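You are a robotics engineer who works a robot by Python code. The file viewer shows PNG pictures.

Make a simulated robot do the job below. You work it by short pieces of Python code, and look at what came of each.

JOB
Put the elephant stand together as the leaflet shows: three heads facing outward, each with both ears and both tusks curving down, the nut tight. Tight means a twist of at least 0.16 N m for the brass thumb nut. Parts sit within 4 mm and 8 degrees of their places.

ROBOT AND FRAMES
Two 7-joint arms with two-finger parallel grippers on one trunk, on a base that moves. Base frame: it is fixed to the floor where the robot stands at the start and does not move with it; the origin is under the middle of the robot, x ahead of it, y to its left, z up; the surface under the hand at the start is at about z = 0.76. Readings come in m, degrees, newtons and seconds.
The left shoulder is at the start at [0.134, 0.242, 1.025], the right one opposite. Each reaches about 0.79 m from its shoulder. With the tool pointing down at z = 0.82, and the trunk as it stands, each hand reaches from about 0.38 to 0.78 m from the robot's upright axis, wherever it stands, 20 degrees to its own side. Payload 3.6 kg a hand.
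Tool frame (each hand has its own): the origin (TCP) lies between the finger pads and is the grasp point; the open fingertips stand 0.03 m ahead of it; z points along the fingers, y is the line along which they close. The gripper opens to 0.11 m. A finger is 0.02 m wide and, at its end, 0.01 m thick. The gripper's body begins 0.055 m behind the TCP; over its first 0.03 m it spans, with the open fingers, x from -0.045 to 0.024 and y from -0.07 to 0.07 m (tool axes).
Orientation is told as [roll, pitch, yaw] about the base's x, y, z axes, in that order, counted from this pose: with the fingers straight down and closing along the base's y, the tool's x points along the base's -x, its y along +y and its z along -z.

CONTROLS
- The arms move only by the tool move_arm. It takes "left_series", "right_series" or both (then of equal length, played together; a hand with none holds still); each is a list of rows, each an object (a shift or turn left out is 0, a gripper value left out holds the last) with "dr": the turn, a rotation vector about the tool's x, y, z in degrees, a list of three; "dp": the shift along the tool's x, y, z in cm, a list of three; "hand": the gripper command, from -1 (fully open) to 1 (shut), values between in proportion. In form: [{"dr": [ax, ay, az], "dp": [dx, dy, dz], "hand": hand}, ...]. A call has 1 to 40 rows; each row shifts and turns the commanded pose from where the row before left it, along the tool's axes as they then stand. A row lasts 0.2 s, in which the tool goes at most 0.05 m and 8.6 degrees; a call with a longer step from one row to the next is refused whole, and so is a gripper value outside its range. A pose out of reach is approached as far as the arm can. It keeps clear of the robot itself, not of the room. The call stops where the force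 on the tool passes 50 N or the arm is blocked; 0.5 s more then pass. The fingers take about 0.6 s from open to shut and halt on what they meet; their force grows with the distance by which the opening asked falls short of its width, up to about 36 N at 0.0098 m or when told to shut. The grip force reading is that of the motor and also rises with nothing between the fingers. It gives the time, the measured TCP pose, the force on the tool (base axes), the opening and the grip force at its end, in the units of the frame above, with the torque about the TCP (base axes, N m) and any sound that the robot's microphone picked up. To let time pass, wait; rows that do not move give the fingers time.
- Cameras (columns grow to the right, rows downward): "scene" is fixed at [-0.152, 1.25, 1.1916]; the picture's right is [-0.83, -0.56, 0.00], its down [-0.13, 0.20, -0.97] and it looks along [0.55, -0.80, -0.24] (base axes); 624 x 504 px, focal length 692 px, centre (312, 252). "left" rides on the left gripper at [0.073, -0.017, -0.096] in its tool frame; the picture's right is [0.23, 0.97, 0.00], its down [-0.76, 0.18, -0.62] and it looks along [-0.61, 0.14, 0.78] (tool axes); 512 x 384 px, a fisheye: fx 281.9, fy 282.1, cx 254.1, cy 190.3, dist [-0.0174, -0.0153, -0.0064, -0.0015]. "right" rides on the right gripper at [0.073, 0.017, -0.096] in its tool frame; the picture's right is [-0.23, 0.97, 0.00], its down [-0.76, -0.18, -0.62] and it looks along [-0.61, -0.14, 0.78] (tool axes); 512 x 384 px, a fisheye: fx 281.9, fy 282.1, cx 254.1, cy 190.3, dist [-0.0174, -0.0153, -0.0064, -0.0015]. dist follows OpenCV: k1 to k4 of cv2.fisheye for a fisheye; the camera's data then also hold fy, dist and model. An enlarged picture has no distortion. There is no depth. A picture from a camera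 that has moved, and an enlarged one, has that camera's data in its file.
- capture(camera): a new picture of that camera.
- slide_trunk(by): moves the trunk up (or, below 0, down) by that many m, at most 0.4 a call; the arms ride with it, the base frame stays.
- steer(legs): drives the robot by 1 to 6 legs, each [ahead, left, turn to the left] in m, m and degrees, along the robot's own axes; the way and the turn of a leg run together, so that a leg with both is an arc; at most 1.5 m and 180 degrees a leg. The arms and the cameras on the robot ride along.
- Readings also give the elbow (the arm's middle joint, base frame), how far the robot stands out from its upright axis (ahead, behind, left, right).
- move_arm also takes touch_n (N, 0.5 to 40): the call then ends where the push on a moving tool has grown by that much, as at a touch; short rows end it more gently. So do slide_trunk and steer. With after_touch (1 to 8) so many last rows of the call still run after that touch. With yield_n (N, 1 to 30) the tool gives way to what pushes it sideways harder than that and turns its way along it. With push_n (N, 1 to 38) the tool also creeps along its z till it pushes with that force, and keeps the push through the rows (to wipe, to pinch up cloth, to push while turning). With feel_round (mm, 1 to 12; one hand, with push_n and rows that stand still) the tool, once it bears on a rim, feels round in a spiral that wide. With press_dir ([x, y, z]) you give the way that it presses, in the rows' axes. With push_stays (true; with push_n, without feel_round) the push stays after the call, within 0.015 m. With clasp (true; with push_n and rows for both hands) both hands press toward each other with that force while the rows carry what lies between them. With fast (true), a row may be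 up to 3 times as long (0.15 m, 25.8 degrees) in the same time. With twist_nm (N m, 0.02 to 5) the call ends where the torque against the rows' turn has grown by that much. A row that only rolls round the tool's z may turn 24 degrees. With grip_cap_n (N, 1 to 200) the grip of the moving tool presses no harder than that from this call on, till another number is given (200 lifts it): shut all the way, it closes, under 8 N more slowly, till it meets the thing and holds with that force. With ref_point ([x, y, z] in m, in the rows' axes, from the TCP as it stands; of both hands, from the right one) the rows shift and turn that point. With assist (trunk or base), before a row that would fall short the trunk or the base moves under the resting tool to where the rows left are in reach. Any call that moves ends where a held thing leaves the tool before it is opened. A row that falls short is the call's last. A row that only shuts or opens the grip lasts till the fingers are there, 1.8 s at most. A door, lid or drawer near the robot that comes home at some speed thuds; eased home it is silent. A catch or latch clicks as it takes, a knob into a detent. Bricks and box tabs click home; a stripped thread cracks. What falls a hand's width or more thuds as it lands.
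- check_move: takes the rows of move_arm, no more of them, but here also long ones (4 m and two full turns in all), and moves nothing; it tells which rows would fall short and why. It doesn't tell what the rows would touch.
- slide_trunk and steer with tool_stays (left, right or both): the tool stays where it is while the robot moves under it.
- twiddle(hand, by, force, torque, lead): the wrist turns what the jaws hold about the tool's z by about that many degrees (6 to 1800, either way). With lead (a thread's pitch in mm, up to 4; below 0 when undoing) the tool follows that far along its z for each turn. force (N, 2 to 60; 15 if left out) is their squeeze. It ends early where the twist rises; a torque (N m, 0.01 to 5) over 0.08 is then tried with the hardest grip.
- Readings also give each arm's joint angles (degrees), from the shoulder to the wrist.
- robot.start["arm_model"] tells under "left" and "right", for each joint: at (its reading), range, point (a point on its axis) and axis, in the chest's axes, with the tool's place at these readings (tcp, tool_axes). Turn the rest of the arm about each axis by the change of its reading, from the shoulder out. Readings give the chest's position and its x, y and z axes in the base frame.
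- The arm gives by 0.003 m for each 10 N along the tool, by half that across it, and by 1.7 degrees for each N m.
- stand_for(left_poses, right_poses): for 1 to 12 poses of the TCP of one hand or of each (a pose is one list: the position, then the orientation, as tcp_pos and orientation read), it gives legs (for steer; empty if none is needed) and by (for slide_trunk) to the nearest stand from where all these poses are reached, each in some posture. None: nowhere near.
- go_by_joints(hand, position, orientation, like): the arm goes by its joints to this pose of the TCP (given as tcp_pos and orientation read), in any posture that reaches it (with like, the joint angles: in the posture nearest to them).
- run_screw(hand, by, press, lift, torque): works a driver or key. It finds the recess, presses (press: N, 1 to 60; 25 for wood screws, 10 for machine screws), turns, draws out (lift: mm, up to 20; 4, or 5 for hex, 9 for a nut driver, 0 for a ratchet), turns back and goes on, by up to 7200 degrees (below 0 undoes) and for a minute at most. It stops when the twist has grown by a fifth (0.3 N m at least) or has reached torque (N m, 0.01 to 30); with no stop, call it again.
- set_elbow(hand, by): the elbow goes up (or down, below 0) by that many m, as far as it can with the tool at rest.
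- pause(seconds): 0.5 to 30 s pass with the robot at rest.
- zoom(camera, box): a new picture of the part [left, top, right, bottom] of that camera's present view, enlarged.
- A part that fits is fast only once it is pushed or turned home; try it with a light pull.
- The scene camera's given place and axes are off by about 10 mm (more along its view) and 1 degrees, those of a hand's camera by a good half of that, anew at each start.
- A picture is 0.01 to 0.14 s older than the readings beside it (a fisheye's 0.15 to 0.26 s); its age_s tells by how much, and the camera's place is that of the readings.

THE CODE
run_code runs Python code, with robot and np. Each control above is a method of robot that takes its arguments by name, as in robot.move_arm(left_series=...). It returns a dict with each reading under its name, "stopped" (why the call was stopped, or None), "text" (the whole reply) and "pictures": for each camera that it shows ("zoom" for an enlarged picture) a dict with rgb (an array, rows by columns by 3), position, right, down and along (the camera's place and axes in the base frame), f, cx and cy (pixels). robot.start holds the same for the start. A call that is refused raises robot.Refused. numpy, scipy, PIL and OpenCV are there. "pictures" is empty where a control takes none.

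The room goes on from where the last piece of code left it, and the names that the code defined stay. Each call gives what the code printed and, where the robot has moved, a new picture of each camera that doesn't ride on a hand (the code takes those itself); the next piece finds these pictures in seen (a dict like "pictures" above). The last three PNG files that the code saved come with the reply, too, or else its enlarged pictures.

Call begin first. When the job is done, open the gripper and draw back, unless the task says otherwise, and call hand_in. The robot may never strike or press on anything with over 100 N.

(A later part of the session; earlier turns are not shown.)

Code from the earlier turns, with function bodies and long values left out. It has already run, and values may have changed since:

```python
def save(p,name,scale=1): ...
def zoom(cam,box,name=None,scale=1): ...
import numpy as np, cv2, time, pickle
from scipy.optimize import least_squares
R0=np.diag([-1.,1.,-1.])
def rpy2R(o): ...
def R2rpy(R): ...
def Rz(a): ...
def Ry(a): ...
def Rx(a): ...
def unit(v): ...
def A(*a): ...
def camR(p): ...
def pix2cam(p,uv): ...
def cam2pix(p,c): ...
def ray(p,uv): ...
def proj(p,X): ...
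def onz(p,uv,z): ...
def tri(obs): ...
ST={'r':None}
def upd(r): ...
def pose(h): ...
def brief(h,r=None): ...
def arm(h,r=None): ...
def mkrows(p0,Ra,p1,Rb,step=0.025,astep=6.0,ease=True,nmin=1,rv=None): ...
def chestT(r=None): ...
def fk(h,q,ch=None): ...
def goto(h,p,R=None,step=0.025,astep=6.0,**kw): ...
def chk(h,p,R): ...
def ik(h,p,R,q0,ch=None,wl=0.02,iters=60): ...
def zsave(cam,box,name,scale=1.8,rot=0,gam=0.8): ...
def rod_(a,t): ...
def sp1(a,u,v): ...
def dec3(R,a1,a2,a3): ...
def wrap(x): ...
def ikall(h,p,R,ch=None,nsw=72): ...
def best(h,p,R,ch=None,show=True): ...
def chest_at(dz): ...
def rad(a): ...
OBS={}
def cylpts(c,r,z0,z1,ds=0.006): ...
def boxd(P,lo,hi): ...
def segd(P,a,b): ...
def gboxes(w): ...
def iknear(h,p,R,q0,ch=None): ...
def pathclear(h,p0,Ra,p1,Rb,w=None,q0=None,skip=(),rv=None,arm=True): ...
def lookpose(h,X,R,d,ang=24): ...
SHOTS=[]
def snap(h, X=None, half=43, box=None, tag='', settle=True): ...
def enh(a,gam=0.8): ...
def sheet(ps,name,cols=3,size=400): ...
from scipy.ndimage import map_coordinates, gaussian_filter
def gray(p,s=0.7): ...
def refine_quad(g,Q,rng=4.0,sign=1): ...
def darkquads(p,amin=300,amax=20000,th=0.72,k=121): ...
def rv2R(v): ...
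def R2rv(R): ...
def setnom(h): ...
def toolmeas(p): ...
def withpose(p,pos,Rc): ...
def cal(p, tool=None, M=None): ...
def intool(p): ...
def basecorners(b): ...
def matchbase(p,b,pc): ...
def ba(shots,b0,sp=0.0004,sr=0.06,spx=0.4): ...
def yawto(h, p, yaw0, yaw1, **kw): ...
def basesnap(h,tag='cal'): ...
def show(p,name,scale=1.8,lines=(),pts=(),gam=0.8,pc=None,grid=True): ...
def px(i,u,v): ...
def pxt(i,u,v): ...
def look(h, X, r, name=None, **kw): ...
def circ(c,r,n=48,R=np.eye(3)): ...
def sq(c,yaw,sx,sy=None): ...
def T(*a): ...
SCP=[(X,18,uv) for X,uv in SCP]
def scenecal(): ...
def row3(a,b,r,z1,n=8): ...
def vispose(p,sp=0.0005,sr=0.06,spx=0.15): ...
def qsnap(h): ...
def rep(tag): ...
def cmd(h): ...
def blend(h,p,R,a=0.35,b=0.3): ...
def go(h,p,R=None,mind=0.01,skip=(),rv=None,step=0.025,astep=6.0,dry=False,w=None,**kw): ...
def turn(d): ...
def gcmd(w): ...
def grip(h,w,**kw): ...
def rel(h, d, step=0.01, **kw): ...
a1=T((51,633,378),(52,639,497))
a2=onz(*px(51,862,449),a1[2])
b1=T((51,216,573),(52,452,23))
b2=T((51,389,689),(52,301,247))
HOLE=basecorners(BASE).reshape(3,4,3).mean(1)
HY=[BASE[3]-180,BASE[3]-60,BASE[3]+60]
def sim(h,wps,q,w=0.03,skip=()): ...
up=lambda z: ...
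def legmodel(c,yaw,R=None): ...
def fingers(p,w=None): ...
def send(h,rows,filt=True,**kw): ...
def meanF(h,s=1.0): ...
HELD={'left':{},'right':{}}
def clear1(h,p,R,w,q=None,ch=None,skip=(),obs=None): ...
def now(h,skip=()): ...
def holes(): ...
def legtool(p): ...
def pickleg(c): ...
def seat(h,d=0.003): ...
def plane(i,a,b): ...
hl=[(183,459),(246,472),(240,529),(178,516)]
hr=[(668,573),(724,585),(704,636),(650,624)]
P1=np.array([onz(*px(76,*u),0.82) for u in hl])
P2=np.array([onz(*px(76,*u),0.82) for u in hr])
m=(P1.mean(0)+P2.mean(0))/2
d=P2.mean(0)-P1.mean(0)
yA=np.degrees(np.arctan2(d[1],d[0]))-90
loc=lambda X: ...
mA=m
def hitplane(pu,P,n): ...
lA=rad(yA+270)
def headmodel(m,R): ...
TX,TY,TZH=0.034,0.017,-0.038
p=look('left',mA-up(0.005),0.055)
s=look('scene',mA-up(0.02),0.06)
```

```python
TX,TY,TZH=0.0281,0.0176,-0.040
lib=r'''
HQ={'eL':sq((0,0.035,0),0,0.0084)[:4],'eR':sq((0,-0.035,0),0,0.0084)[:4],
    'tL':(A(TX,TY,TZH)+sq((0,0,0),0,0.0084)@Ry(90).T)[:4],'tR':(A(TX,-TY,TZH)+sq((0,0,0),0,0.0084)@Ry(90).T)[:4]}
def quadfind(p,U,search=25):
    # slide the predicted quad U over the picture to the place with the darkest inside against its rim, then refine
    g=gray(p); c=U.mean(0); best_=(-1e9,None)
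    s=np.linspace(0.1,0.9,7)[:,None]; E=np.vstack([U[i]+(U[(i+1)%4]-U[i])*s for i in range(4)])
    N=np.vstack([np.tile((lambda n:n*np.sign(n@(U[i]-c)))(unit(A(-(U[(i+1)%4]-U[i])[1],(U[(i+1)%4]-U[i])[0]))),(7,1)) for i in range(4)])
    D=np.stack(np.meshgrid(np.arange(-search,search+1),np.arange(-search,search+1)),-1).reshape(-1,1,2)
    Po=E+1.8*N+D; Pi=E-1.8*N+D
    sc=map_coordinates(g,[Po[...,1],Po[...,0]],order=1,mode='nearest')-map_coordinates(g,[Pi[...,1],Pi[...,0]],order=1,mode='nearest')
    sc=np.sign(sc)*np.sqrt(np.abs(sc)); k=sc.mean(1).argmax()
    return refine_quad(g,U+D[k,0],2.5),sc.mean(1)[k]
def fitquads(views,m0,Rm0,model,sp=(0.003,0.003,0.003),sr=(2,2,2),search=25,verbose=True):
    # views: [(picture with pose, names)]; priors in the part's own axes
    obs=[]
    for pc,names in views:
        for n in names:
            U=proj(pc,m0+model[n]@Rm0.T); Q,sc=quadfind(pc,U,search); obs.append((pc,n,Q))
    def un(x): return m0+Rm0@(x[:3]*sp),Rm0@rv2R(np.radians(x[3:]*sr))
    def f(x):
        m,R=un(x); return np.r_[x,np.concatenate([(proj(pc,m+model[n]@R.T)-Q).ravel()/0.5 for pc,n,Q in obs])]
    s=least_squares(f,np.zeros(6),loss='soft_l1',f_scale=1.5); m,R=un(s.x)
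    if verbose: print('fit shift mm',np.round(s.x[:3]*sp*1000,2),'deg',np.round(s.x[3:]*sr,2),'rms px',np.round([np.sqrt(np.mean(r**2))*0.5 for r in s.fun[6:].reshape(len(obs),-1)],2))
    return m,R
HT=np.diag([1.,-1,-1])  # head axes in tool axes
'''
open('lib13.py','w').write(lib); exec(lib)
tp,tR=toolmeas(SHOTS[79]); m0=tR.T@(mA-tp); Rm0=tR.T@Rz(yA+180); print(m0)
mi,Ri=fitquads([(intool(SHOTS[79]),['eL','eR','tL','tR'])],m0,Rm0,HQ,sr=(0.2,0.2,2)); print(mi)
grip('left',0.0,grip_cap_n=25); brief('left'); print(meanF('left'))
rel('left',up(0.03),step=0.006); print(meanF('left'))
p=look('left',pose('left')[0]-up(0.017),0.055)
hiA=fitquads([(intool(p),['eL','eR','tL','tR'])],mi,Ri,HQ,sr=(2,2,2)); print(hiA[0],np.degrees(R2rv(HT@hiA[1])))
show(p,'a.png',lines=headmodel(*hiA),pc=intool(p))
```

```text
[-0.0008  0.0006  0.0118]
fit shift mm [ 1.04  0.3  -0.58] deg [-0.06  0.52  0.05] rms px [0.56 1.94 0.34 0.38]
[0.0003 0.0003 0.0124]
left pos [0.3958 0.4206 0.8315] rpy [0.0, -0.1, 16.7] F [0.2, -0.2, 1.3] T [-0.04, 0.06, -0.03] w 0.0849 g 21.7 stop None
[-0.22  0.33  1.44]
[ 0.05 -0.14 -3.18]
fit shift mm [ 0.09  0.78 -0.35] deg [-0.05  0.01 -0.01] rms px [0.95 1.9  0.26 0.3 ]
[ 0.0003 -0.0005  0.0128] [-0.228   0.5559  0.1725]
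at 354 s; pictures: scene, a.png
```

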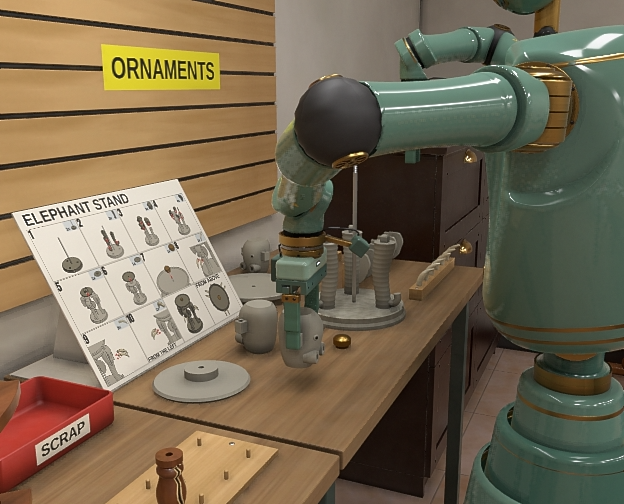

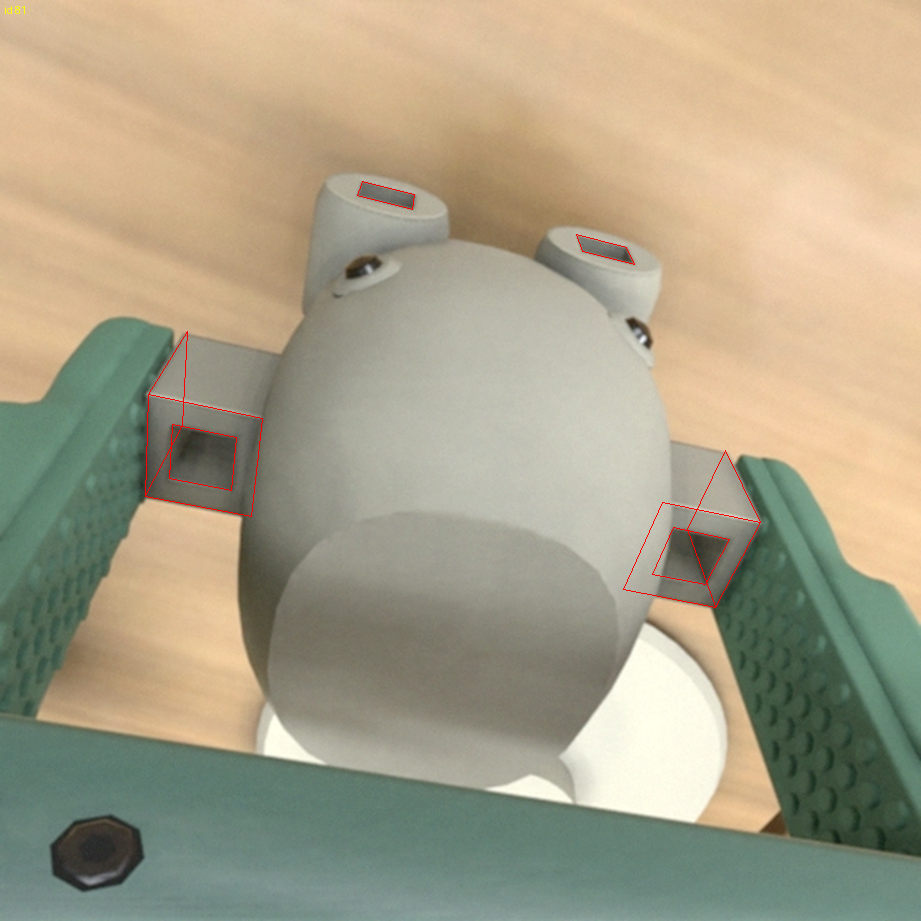

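```python
def Rtool(az,tilt):
    # tool z leaning by tilt from straight down towards azimuth az; camera on the upper/back side
    return Rz(az)@Ry(-tilt)@R0
HELD['left']={'held':((-0.036,-0.043,-0.012),(0.036,0.043,0.075))}
del OBS['headA']
go('left',[0.41,0.42,1.0],[0,0,10],mind=0.01,step=0.02)
RL=Rtool(-35,75); PL=A(0.47,0.33,1.12)
go('left',PL,RL,dry=True)
Xb=PL+RL@A(0,0,0.073)
for az,t in [(120,25),(110,20),(100,20),(130,20)]:
    p,R=lookpose('right',Xb,Rtool(az,t),0.32,ang=30); print(az,t,p); go('right',p,R,dry=True)
```

```text
clear (0.0937, 'headB', 'held', np.float64(0.0)) False [ 144.   78. -130.  144. -123.   60. -144.] left hand would fall short: row 10, 11, 13 (row 10: joint 4 at its end (1 is at the shoulder); short by 0.005 m and 3.0 degrees; the last pose is in reach with the trunk moved by 0.05 m; with assist the robot looks for a place from which the rows are in reach)
120 25 [0.5989 0.152  1.228 ]
clear (0.0706, 'rod', 'f+', np.float64(0.43)) True [ 109.    6.  -57.   55.  156. -140.    3.] every row is in reach
110 20 [0.5699 0.1527 1.241 ]
clear (0.0739, 'rod', 'f+', np.float64(0.43)) True [ 112.    9.  -62.   67.  155. -136.   17.] every row is in reach
100 20 [0.5455 0.1474 1.241 ]
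clear (0.075, 'rod', 'f+', np.float64(0.4)) True [ 115.   14.  -68.   78.  152. -124.   24.] every row is in reach
130 20 [0.6142 0.1754 1.241 ]
clear (0.0697, 'rod', 'f+', np.float64(0.39)) True [ 117.  -10.  -55.   24.  158. -157.   -9.] every row is in reach
at 356 s; pictures: scene
```

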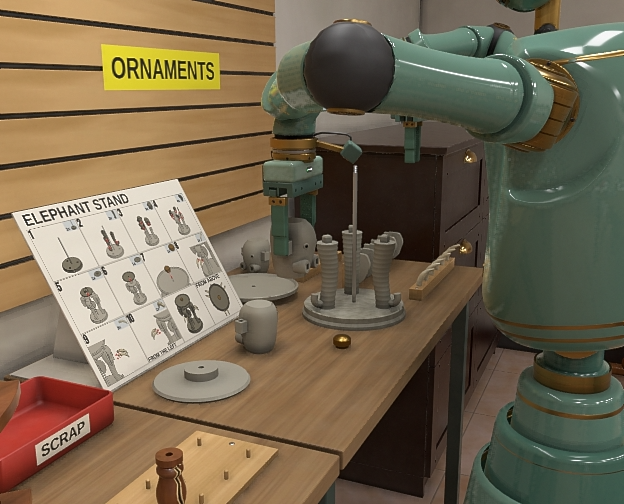

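```python
for az,tl,PL in [(-50,80,A(0.56,0.33,1.15)),(-65,80,A(0.53,0.33,1.15)),(-40,80,A(0.56,0.33,1.12))]:
    RL=Rtool(az,tl); go('left',PL,RL,dry=True); best('left',PL,RL)
    Xb=PL+RL@A(0,0,0.073)
    for az,t in [(90,25),(80,25)]:
        p,R=lookpose('right',Xb,Rtool(az,t),0.34,ang=30); print('  ',az,t,p); go('right',p,R,dry=True)
```

```text
clear (0.0937, 'headB', 'held', np.float64(0.0)) False [ 120.   75. -108.  128. -100.   36. -171.] left hand would fall short: row 15, 16, 17, 18 (row 15: joint 7 at its end (1 is at the shoulder); short by 0.014 m and 6.0 degrees; another posture of the arm reaches the last pose; with assist the robot looks for a place from which the rows are in reach)
   S+W+ [106  70 -98 117 -36  17 118] m 27 el [0.19 0.63 1.19]
   S+W- [  44    7   13  117  108 -114   10] m 27 el [0.3  0.4  0.94]
   S-W+ [-39 119  38 117  40  19  49] m 27 el [0.2  0.61 1.27]
   S-W- [ -39  119   38  117 -131  -19 -121] m 27 el [0.2  0.61 1.27]
   90 25 [0.5975 0.1039 1.2756]
clear (0.0957, 'rod', 'f+', np.float64(0.33)) True [ 125.   21.  -80.   70.  156. -113.   14.] every row is in reach
   80 25 [0.568  0.108  1.2756]
clear (0.0942, 'rod', 'f+', np.float64(0.35)) True [ 129.   25.  -84.   81.  152. -105.   26.] every row is in reach
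clear (0.0937, 'headB', 'held', np.float64(0.0)) False [ 125.   77. -110.  131. -101.   62. -171.] left hand would fall short: row 10, 11, 13, 14, 15, 16, 17, 18, 19 (row 10: joint 7 at its end (1 is at the shoulder); short by 0.004 m and 2.0 degrees; another posture of the arm reaches the last pose; with assist the robot looks for a place from which the rows are in reach)
   S+W+ [100  71 -91 112 -28  40  95] m 32 el [0.19 0.63 1.18]
   S+W- [  45   11   14  112  129 -123   12] m 32 el [0.3  0.42 0.95]
   S-W+ [-37 119  34 112  15  42  57] m 28 el [0.2  0.61 1.28]
   S-W- [ -33  123   28  112 -135  -44 -107] m 24 el [0.2 0.6 1.3]
   90 25 [0.5517 0.0938 1.2756]
clear (0.0983, 'rod', 'f+', np.float64(0.37)) True [ 123.   26.  -74.   84.  155. -114.   24.] every row is in reach
   80 25 [0.5221 0.0979 1.2756]
clear (0.098, 'rod', 'f+', np.float64(0.37)) True [134.  29. -87.  93. 154. -99.  29.] every row is in reach
clear (0.0937, 'headB', 'held', np.float64(0.0)) True [ 102.   71.  -99.  124. -135.    7. -141.] every row is in reach
   S+W+ [  34   16    5  124 -142   91  133] m 20 el [0.24 0.44 0.92]
   S+W- [ 109   70 -107  124   24   -5   67] m 20 el [0.19 0.63 1.19]
   S-W+ [-44 117  40 124 108  14 -19] m 20 el [0.2  0.61 1.26]
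   S-W- [-51 114  49 124 -57 -10 156] m 15 el [0.2  0.62 1.24]
   90 25 [0.6064 0.1128 1.2456]
clear (0.0858, 'rod', 'f+', np.float64(0.4)) True [ 116.   20.  -71.   72.  148. -117.   18.] every row is in reach
   80 25 [0.5768 0.1169 1.2456]
clear (0.0835, 'rod', 'f+', np.float64(0.4)) True [ 126.   24.  -84.   83.  148. -101.   24.] every row is in reach
at 356 s; pictures: scene
```

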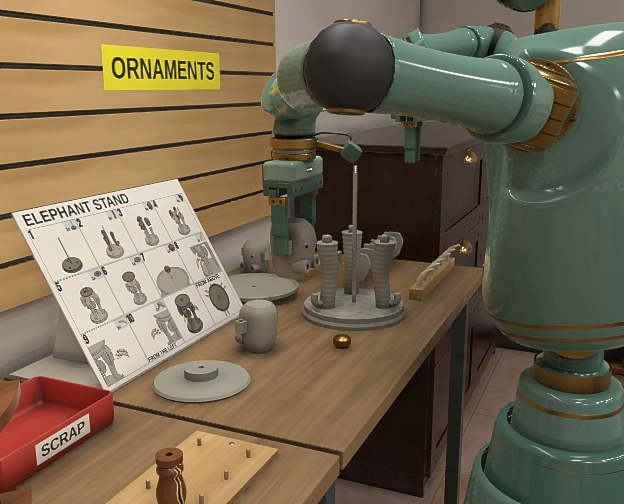

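```python
RA=Rz(yA+180); locA=lambda X:(X-mA)@RA*1000
rim=np.array([locA(onz(*px(77,*u),0.76)) for u in [(372,748),(390,767),(430,779),(480,788),(540,792),(600,788),(640,777),(668,760)]]); print(rim)
s_=least_squares(lambda x:np.hypot(rim[:,0]-x[0],rim[:,1])-x[1],[-6,21]); print(s_.x,s_.fun)
show(SHOTS[77],'a.png',lines=headmodel(mA,RA)+[circ(mA+RA@A(-0.006,0,-0.06),0.022)])
go('left',[0.45,0.40,1.05],[0,0,33],mind=0.02,step=0.02)
p=look('left',pose('left')[0]-up(0.017),0.055); tp,tR=toolmeas(p)
s=look('scene',tp-up(0.04),0.06); show(s,'b.png',lines=headmodel(tp+tR@hiA[0],tR@HT)+[circ(tp+tR@hiA[0]+tR@HT@A(-0.006,0,-0.06),0.022)])
```

```text
[[-23.8248 -13.0392 -60.    ]
 [-19.6651 -18.1058 -60.    ]
 [-13.4273 -20.274  -60.    ]
 [ -6.2459 -21.1911 -60.    ]
 [  1.7094 -20.2784 -60.    ]
 [  8.9404 -16.9977 -60.    ]
 [ 13.0429 -12.3191 -60.    ]
 [ 15.1206  -6.2219 -60.    ]]
[-5.8446 22.0519] [ 0.1586  0.7258 -0.4064 -0.857  -0.4122  0.4762  0.4979 -0.183 ]
at 359 s; pictures: scene, a.png, b.png
```

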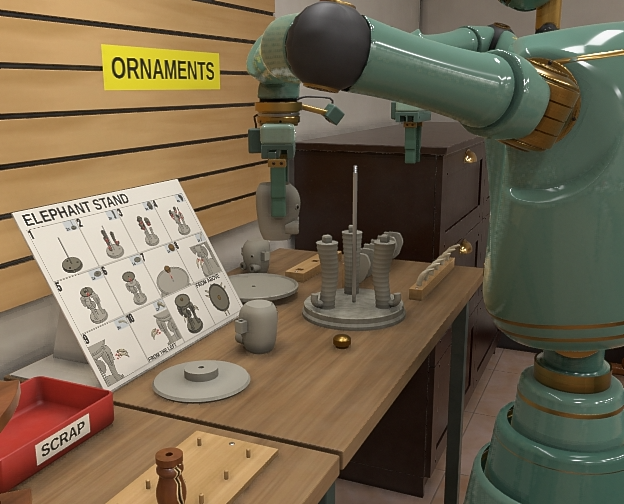

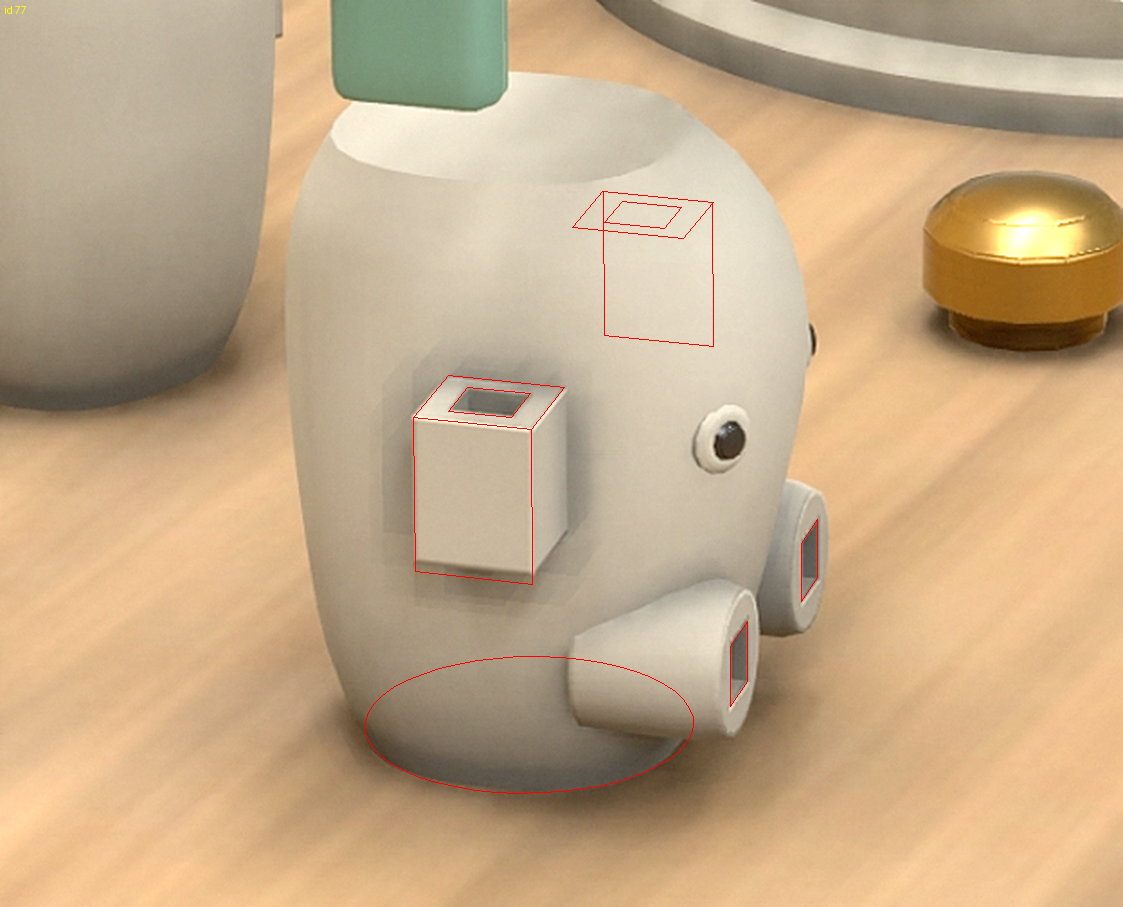

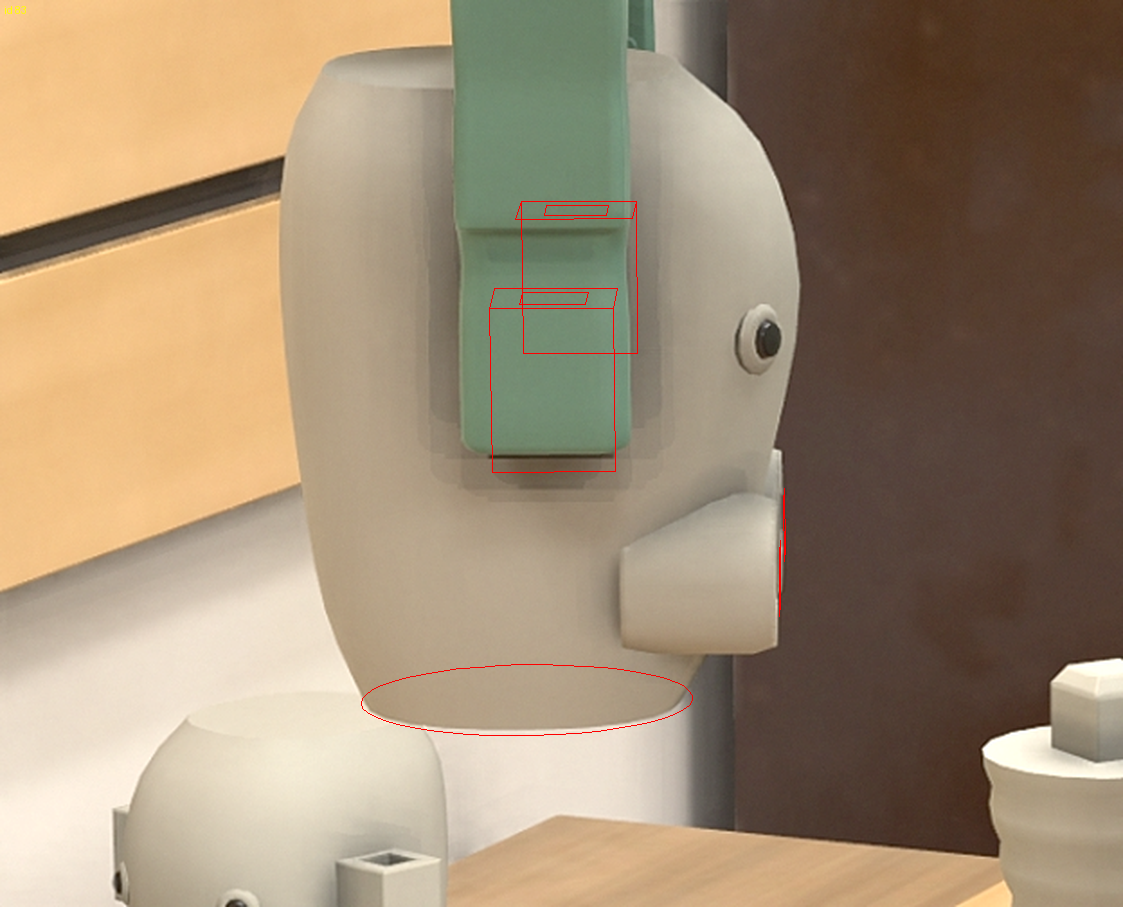

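```python
go('right',[0.52,-0.18,1.08],[0,0,10],mind=0.02)
HF=[y+180 for y in HY]
HO=[HOLE[k]+0.006*rad(HF[k])+up(0.19) for k in range(3)]
H=HO[0]; Rt=rpy2R((0,0,HY[0])); tgt=H-Rt@hiA[0]
go('left',[0.40,0.20,1.05],[0,0,HY[0]],mind=0.015,step=0.02)
go('left',tgt+A(-0.012,0,0.055),Rt,mind=0.012,step=0.015); arm('left')
go('left',tgt+up(0.022),Rt,mind=0.004,step=0.008); brief('left'); arm('left'); now('left')
def headview(h,hi0,k):
    p=look(h,pose(h)[0]-up(0.017),0.06); hi=fitquads([(intool(p),['eL','eR','tL','tR'])],*hi0,HQ,sr=(1,1,1)); tp,tR=toolmeas(p)
    m=tp+tR@hi[0]; R=tR@hi[1]; R=R@Ry(-0.5)
    print('in hand',hi[0],np.degrees(R2rv(HT@hi[1])),'socket - peg',(m+R@A(-0.006,0,-0.06))-HOLE[k]-up(0.13))
    L=headmodel(m,R)+[circ(m+R@A(-0.006,0,-0.06),0.0215)]+[(l,(0,255,255)) for l in legmodel(HOLE[k]+up(0.13),HY[k])]
    show(p,'a.png',lines=L)
    s=look('scene',HOLE[k]+up(0.15),0.05); show(s,'b.png',lines=L)
    return hi
hi=headview('left',hiA,0)
```

```text
left q [114.2, 5.4, -93.9, 110.1, -106.5, 99.5, -112.3] elbow [0.4011, 0.3712, 1.2623] chest [0.123, 0.0828, 1.1851]
left pos [0.424  0.086  1.0084] rpy [0.1, 0.2, 4.1] F [-1.0, 0.1, -3.3] T [-0.02, -0.02, -0.01] w 0.0849 g 22.0 stop None
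left q [110.9, 4.8, -97.5, 108.2, -109.2, 96.2, -112.4] elbow [0.4073, 0.3712, 1.243] chest [0.123, 0.0829, 1.1851]
clearance now (0.0053, 'L0', 'held')
fit shift mm [-0.01  0.02  0.26] deg [ 0.09 -0.08 -0.07] rms px [0.44 1.59 0.34 0.2 ]
in hand [ 0.0003 -0.0005  0.0125] [-0.1346  0.4748  0.107 ] socket - peg [0.0002 0.0005 0.0217]
at 369 s; pictures: scene, a.png, b.png
```

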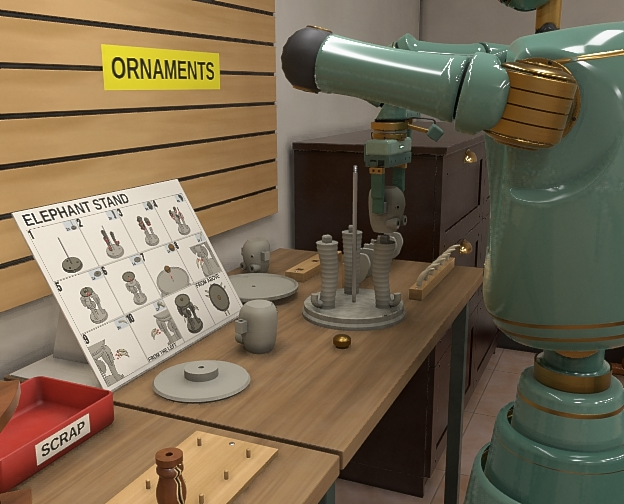

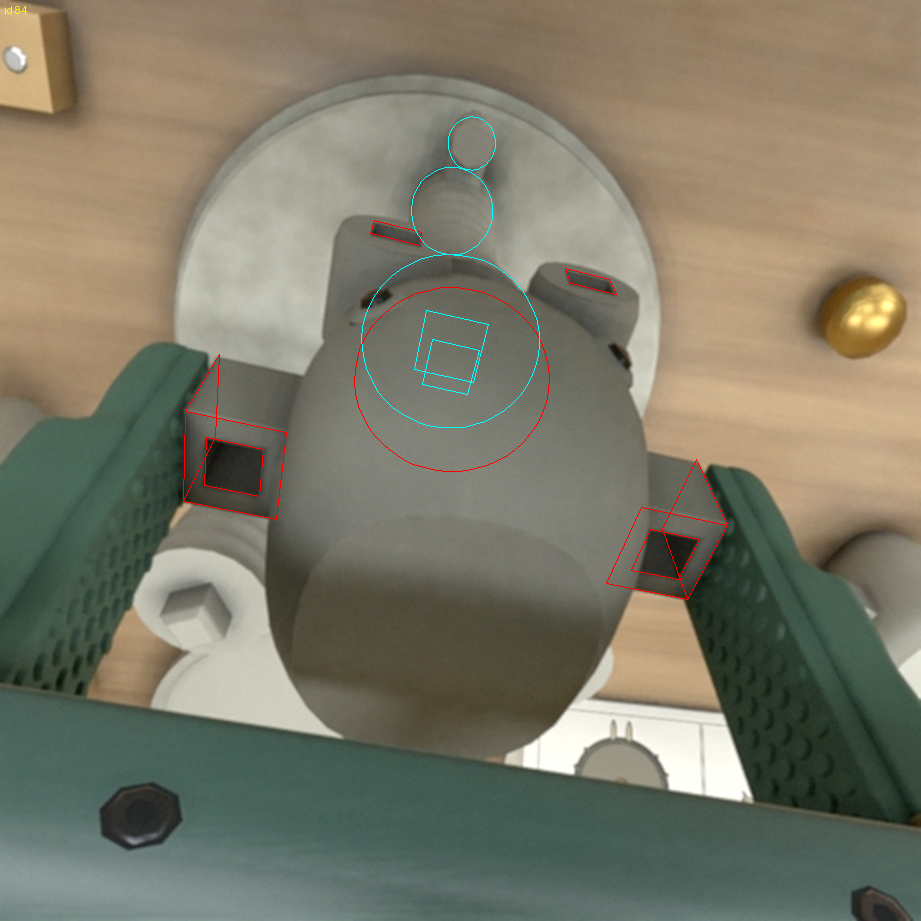

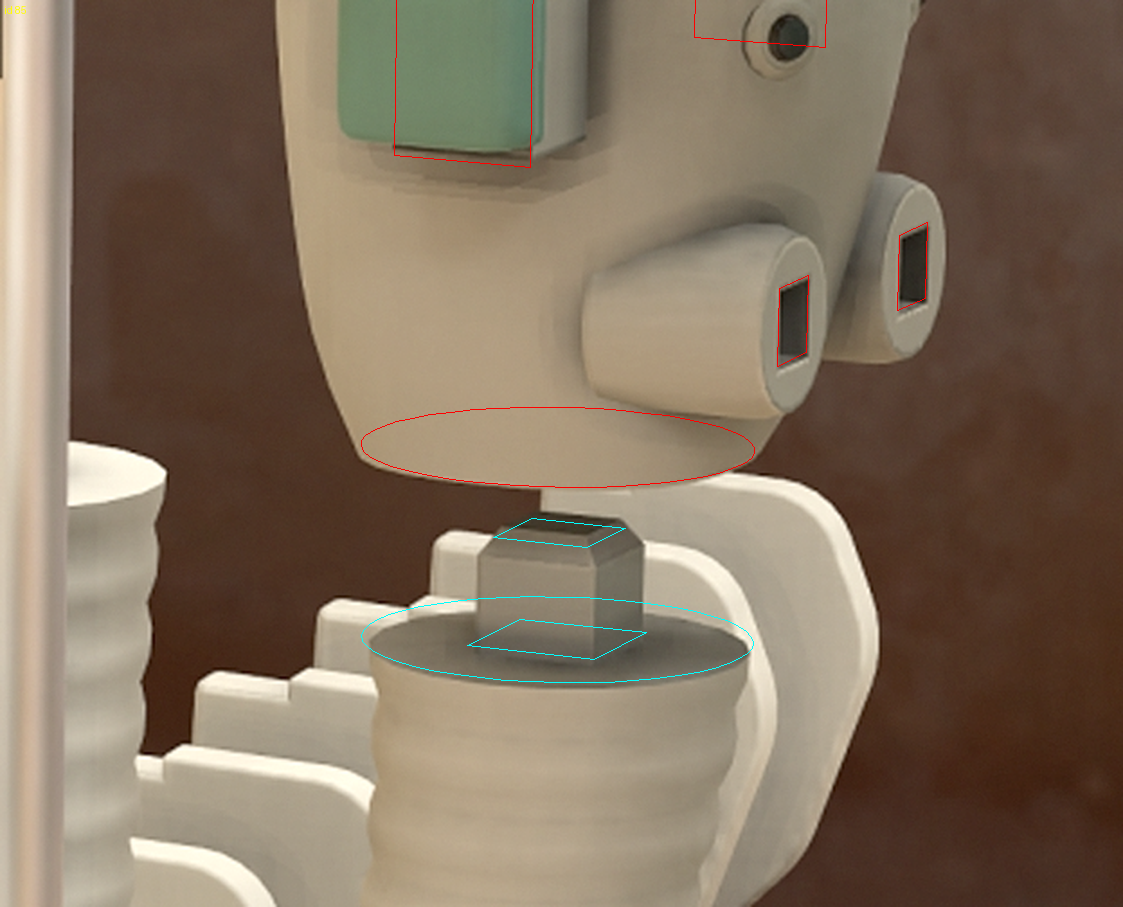

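```python
z0=pose('left')[0][2]
r=rel('left',A(-0.0002,-0.0003,-0.0245),step=0.002,touch_n=7); brief('left'); print(meanF('left'),'went',z0-pose('left')[0][2])
hi=headview('left',hiA,0)
```

```text
touch: stopped in row 15 (left hand
left pos [0.4224 0.0851 0.9865] rpy [0.1, 0.2, 4.1] F [0.1, 0.1, -2.1] T [-0.02, -0.02, -0.01] w 0.0849 g 21.5 stop stopped in row 15 (left hand): the force on the tool changed by as much as was asked; the commanded pose now lies on the row's line, as far along as the tool got
[-0.57 -0.11 -1.49] went 0.02199999999999991
fit shift mm [-0.01 -0.    0.26] deg [ 0.14 -0.08 -0.08] rms px [0.41 1.59 0.3  0.19]
in hand [ 0.0003 -0.0005  0.0125] [-0.0859  0.479   0.0884] socket - peg [-0.      0.0002 -0.0008]
at 374 s; pictures: scene, a.png, b.png
```

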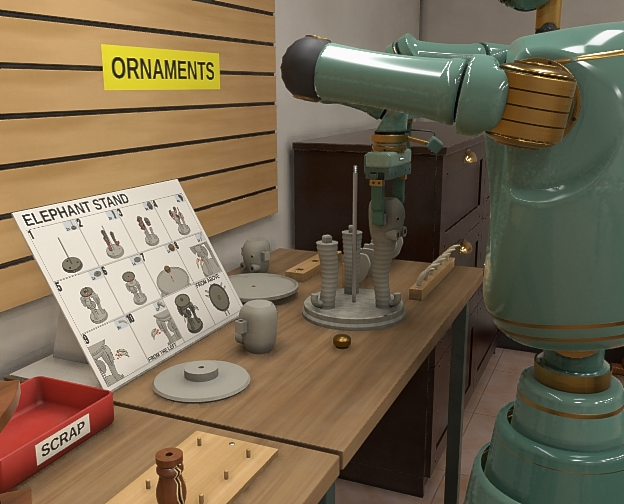

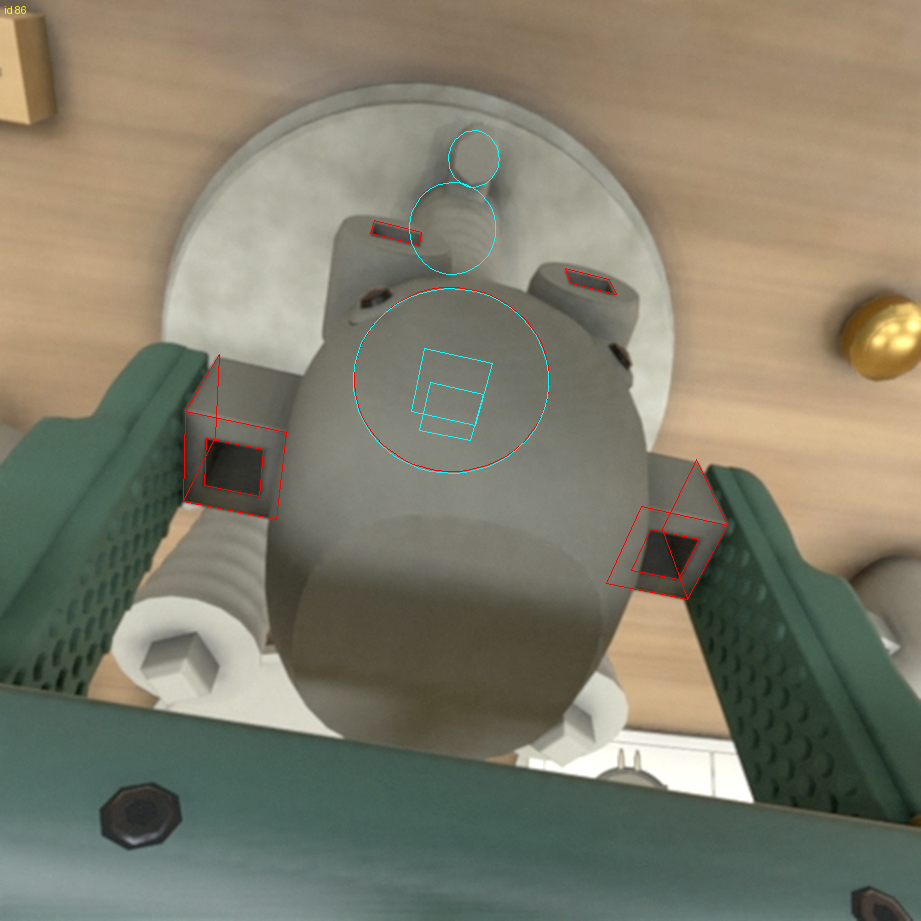

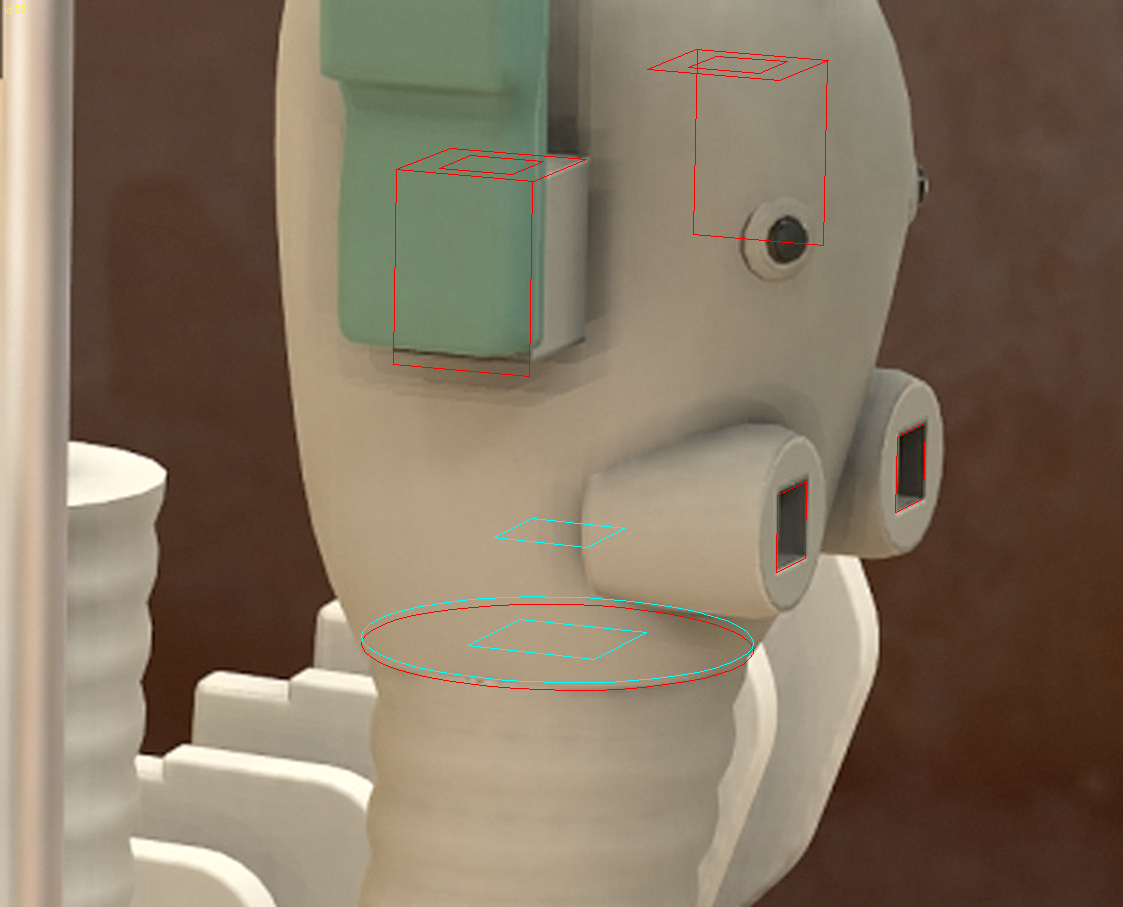

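```python
seat('left',0.004); grip('left',0.104); HELD['left']={}
def headobs(m,R):
    P=[cylpts((-0.002,0),0.031,-0.06,0.023,0.008)]+[cylpts((0,s*0.035),0.009,-0.02,0,0.005) for s in (1,-1)]+[cylpts((0.02,s*0.0176),0.01,-0.05,-0.03,0.005) for s in (1,-1)]
    return m+np.vstack(P)@R.T
OBS['H0']=headobs(HO[0],Rz(HF[0]))
rel('left',up(0.06),step=0.01); brief('left')
go('left',[0.41,0.20,1.08],[0,0,20],mind=0.01)
mB=(b1+b2)/2; yB=169.2; OBS['headB']=headobs(mB,Rz(yB+180))
go('left',A(mB[0]-0.02,mB[1],1.0),[0,0,yB],mind=0.015); arm('left')
grip('left',0.11)
go('left',mB+up(0.07),[0,0,yB],mind=0.008); brief('left'); arm('left'); now('left')
p=look('left',mB-up(0.005),0.055)
mB,RB=fitquads([(cal(p),['eL','eR','tL','tR'])],mB,Rz(yB+180),HQ,sp=(0.003,0.003,0.0007),sr=(0.1,0.1,2)); yB=np.degrees(np.arctan2(RB[1,0],RB[0,0]))+180; print(mB,yB)
show(p,'a.png',lines=headmodel(mB,RB)+fingers(p))
```

```text
pressed [0.4221 0.085  0.9865] [-0.71  0.83  9.31]
left pos [0.4209 0.0843 1.0462] rpy [0.1, 0.1, 4.2] F [0.0, -0.3, 0.1] T [0.01, 0.02, -0.03] w 0.1037 g 0.1 stop None
left q [100.6, 43.5, -91.0, 103.7, -123.7, 109.7, 5.0] elbow [0.3176, 0.5562, 1.1903] chest [0.1221, 0.0838, 1.1839]
left pos [0.5395 0.3473 0.8886] rpy [0.1, 0.1, 169.1] F [0.7, -0.5, 0.2] T [0.0, -0.02, -0.04] w 0.1096 g 0.0 stop None
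left q [87.8, 39.6, -93.2, 95.6, -128.8, 96.7, 7.9] elbow [0.3266, 0.5366, 1.1322] chest [0.1221, 0.0839, 1.1839]
clearance now (0.0275, 'headB', 'f-')
fit shift mm [-0.2   0.38 -0.08] deg [-0.02  0.08 -0.51] rms px [0.33 0.41 0.31 0.38]
[0.5391 0.3487 0.82  ] 168.69399262123864
at 391 s; pictures: scene, a.png
```

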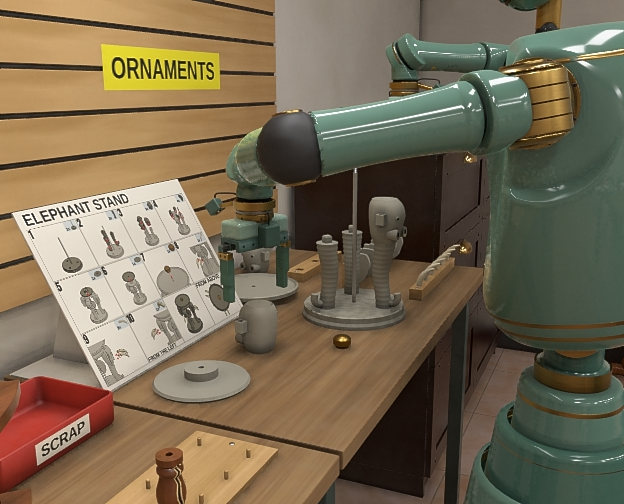

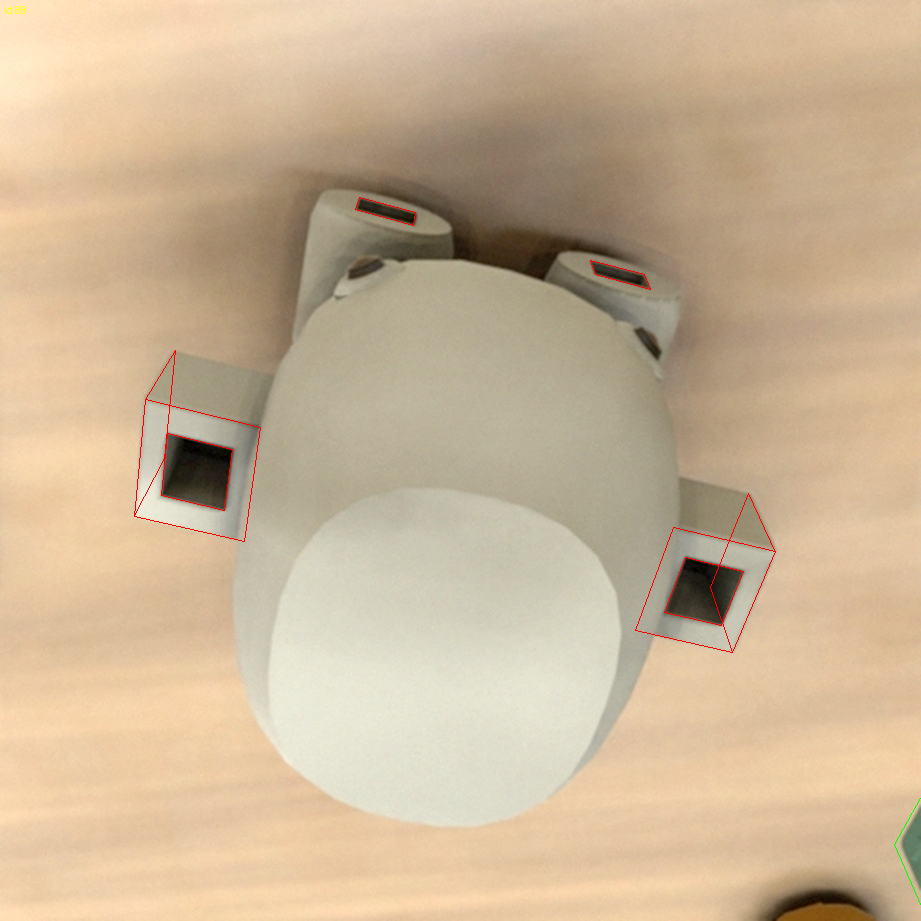

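```python
go('left',mB+up(0.04),[0,0,yB],mind=0.004,step=0.012)
go('left',mB+up(0.012),[0,0,yB],mind=0.004,step=0.008,touch_n=5); brief('left'); now('left')
grip('left',0.0); brief('left')
assert 0.083<ST['r']['left_gripper_width']<0.087
rel('left',up(0.03),step=0.006); print(meanF('left'))
del OBS['headB']; HELD['left']={'held':((-0.036,-0.043,-0.012),(0.036,0.043,0.075))}
p=look('left',pose('left')[0]-up(0.017),0.055)
hiB=fitquads([(intool(p),['eL','eR','tL','tR'])],*hiA,HQ,sr=(1,1,1)); print(hiB[0],np.degrees(R2rv(HT@hiB[1])))
k=2; Rt=rpy2R((0,0,HY[k])); tgt=HO[k]-Rt@hiB[0]
go('left',[0.53,0.33,1.04],[0,0,200],mind=0.015,step=0.02)
go('left',tgt+rad(HF[k])*0.015+up(0.055),Rt,mind=0.012,step=0.015); arm('left')
go('left',tgt+up(0.022),Rt,mind=0.004,step=0.008); brief('left'); arm('left'); now('left')
hi=headview('left',hiB,k)
```

```text
left pos [0.5402 0.3494 0.8324] rpy [0.2, 0.1, 168.7] F [0.0, 0.2, 0.2] T [0.01, 0.05, -0.02] w 0.1096 g 0.1 stop None
clearance now (0.0096, 'headB', 'f+')
left pos [0.5398 0.3494 0.8322] rpy [0.2, 0.0, 168.7] F [-1.2, -0.1, 2.1] T [0.01, 0.02, 0.0] w 0.0846 g 21.6 stop None
[-0.23  0.09 -3.23]
fit shift mm [-0.51 -0.03  0.5 ] deg [ 0.37 -0.3  -0.07] rms px [0.25 1.51 0.28 0.31]
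[-0.0002 -0.0005  0.0123] [0.1463 0.2596 0.0973]
left q [97.8, 13.8, -79.8, 92.4, -134.4, 125.0, 90.0] elbow [0.4018, 0.42, 1.1803] chest [0.1224, 0.0836, 1.1838]
left pos [0.523  0.1514 1.0076] rpy [-0.1, 0.4, -115.7] F [0.4, -0.3, -2.5] T [-0.01, 0.03, 0.0] w 0.0846 g 21.7 stop None
left q [93.8, 12.5, -80.9, 93.6, -136.6, 122.2, 93.6] elbow [0.4036, 0.4119, 1.1585] chest [0.1223, 0.0837, 1.1838]
clearance now (0.0044, 'L2', 'held')
fit shift mm [0.11 0.09 0.07] deg [-0.06  0.15  0.01] rms px [0.3  1.31 0.29 0.26]
in hand [-0.0001 -0.0005  0.0122] [0.0837 0.409  0.1122] socket - peg [ 0.0009 -0.      0.0225]
at 407 s; pictures: scene, a.png, b.png
```

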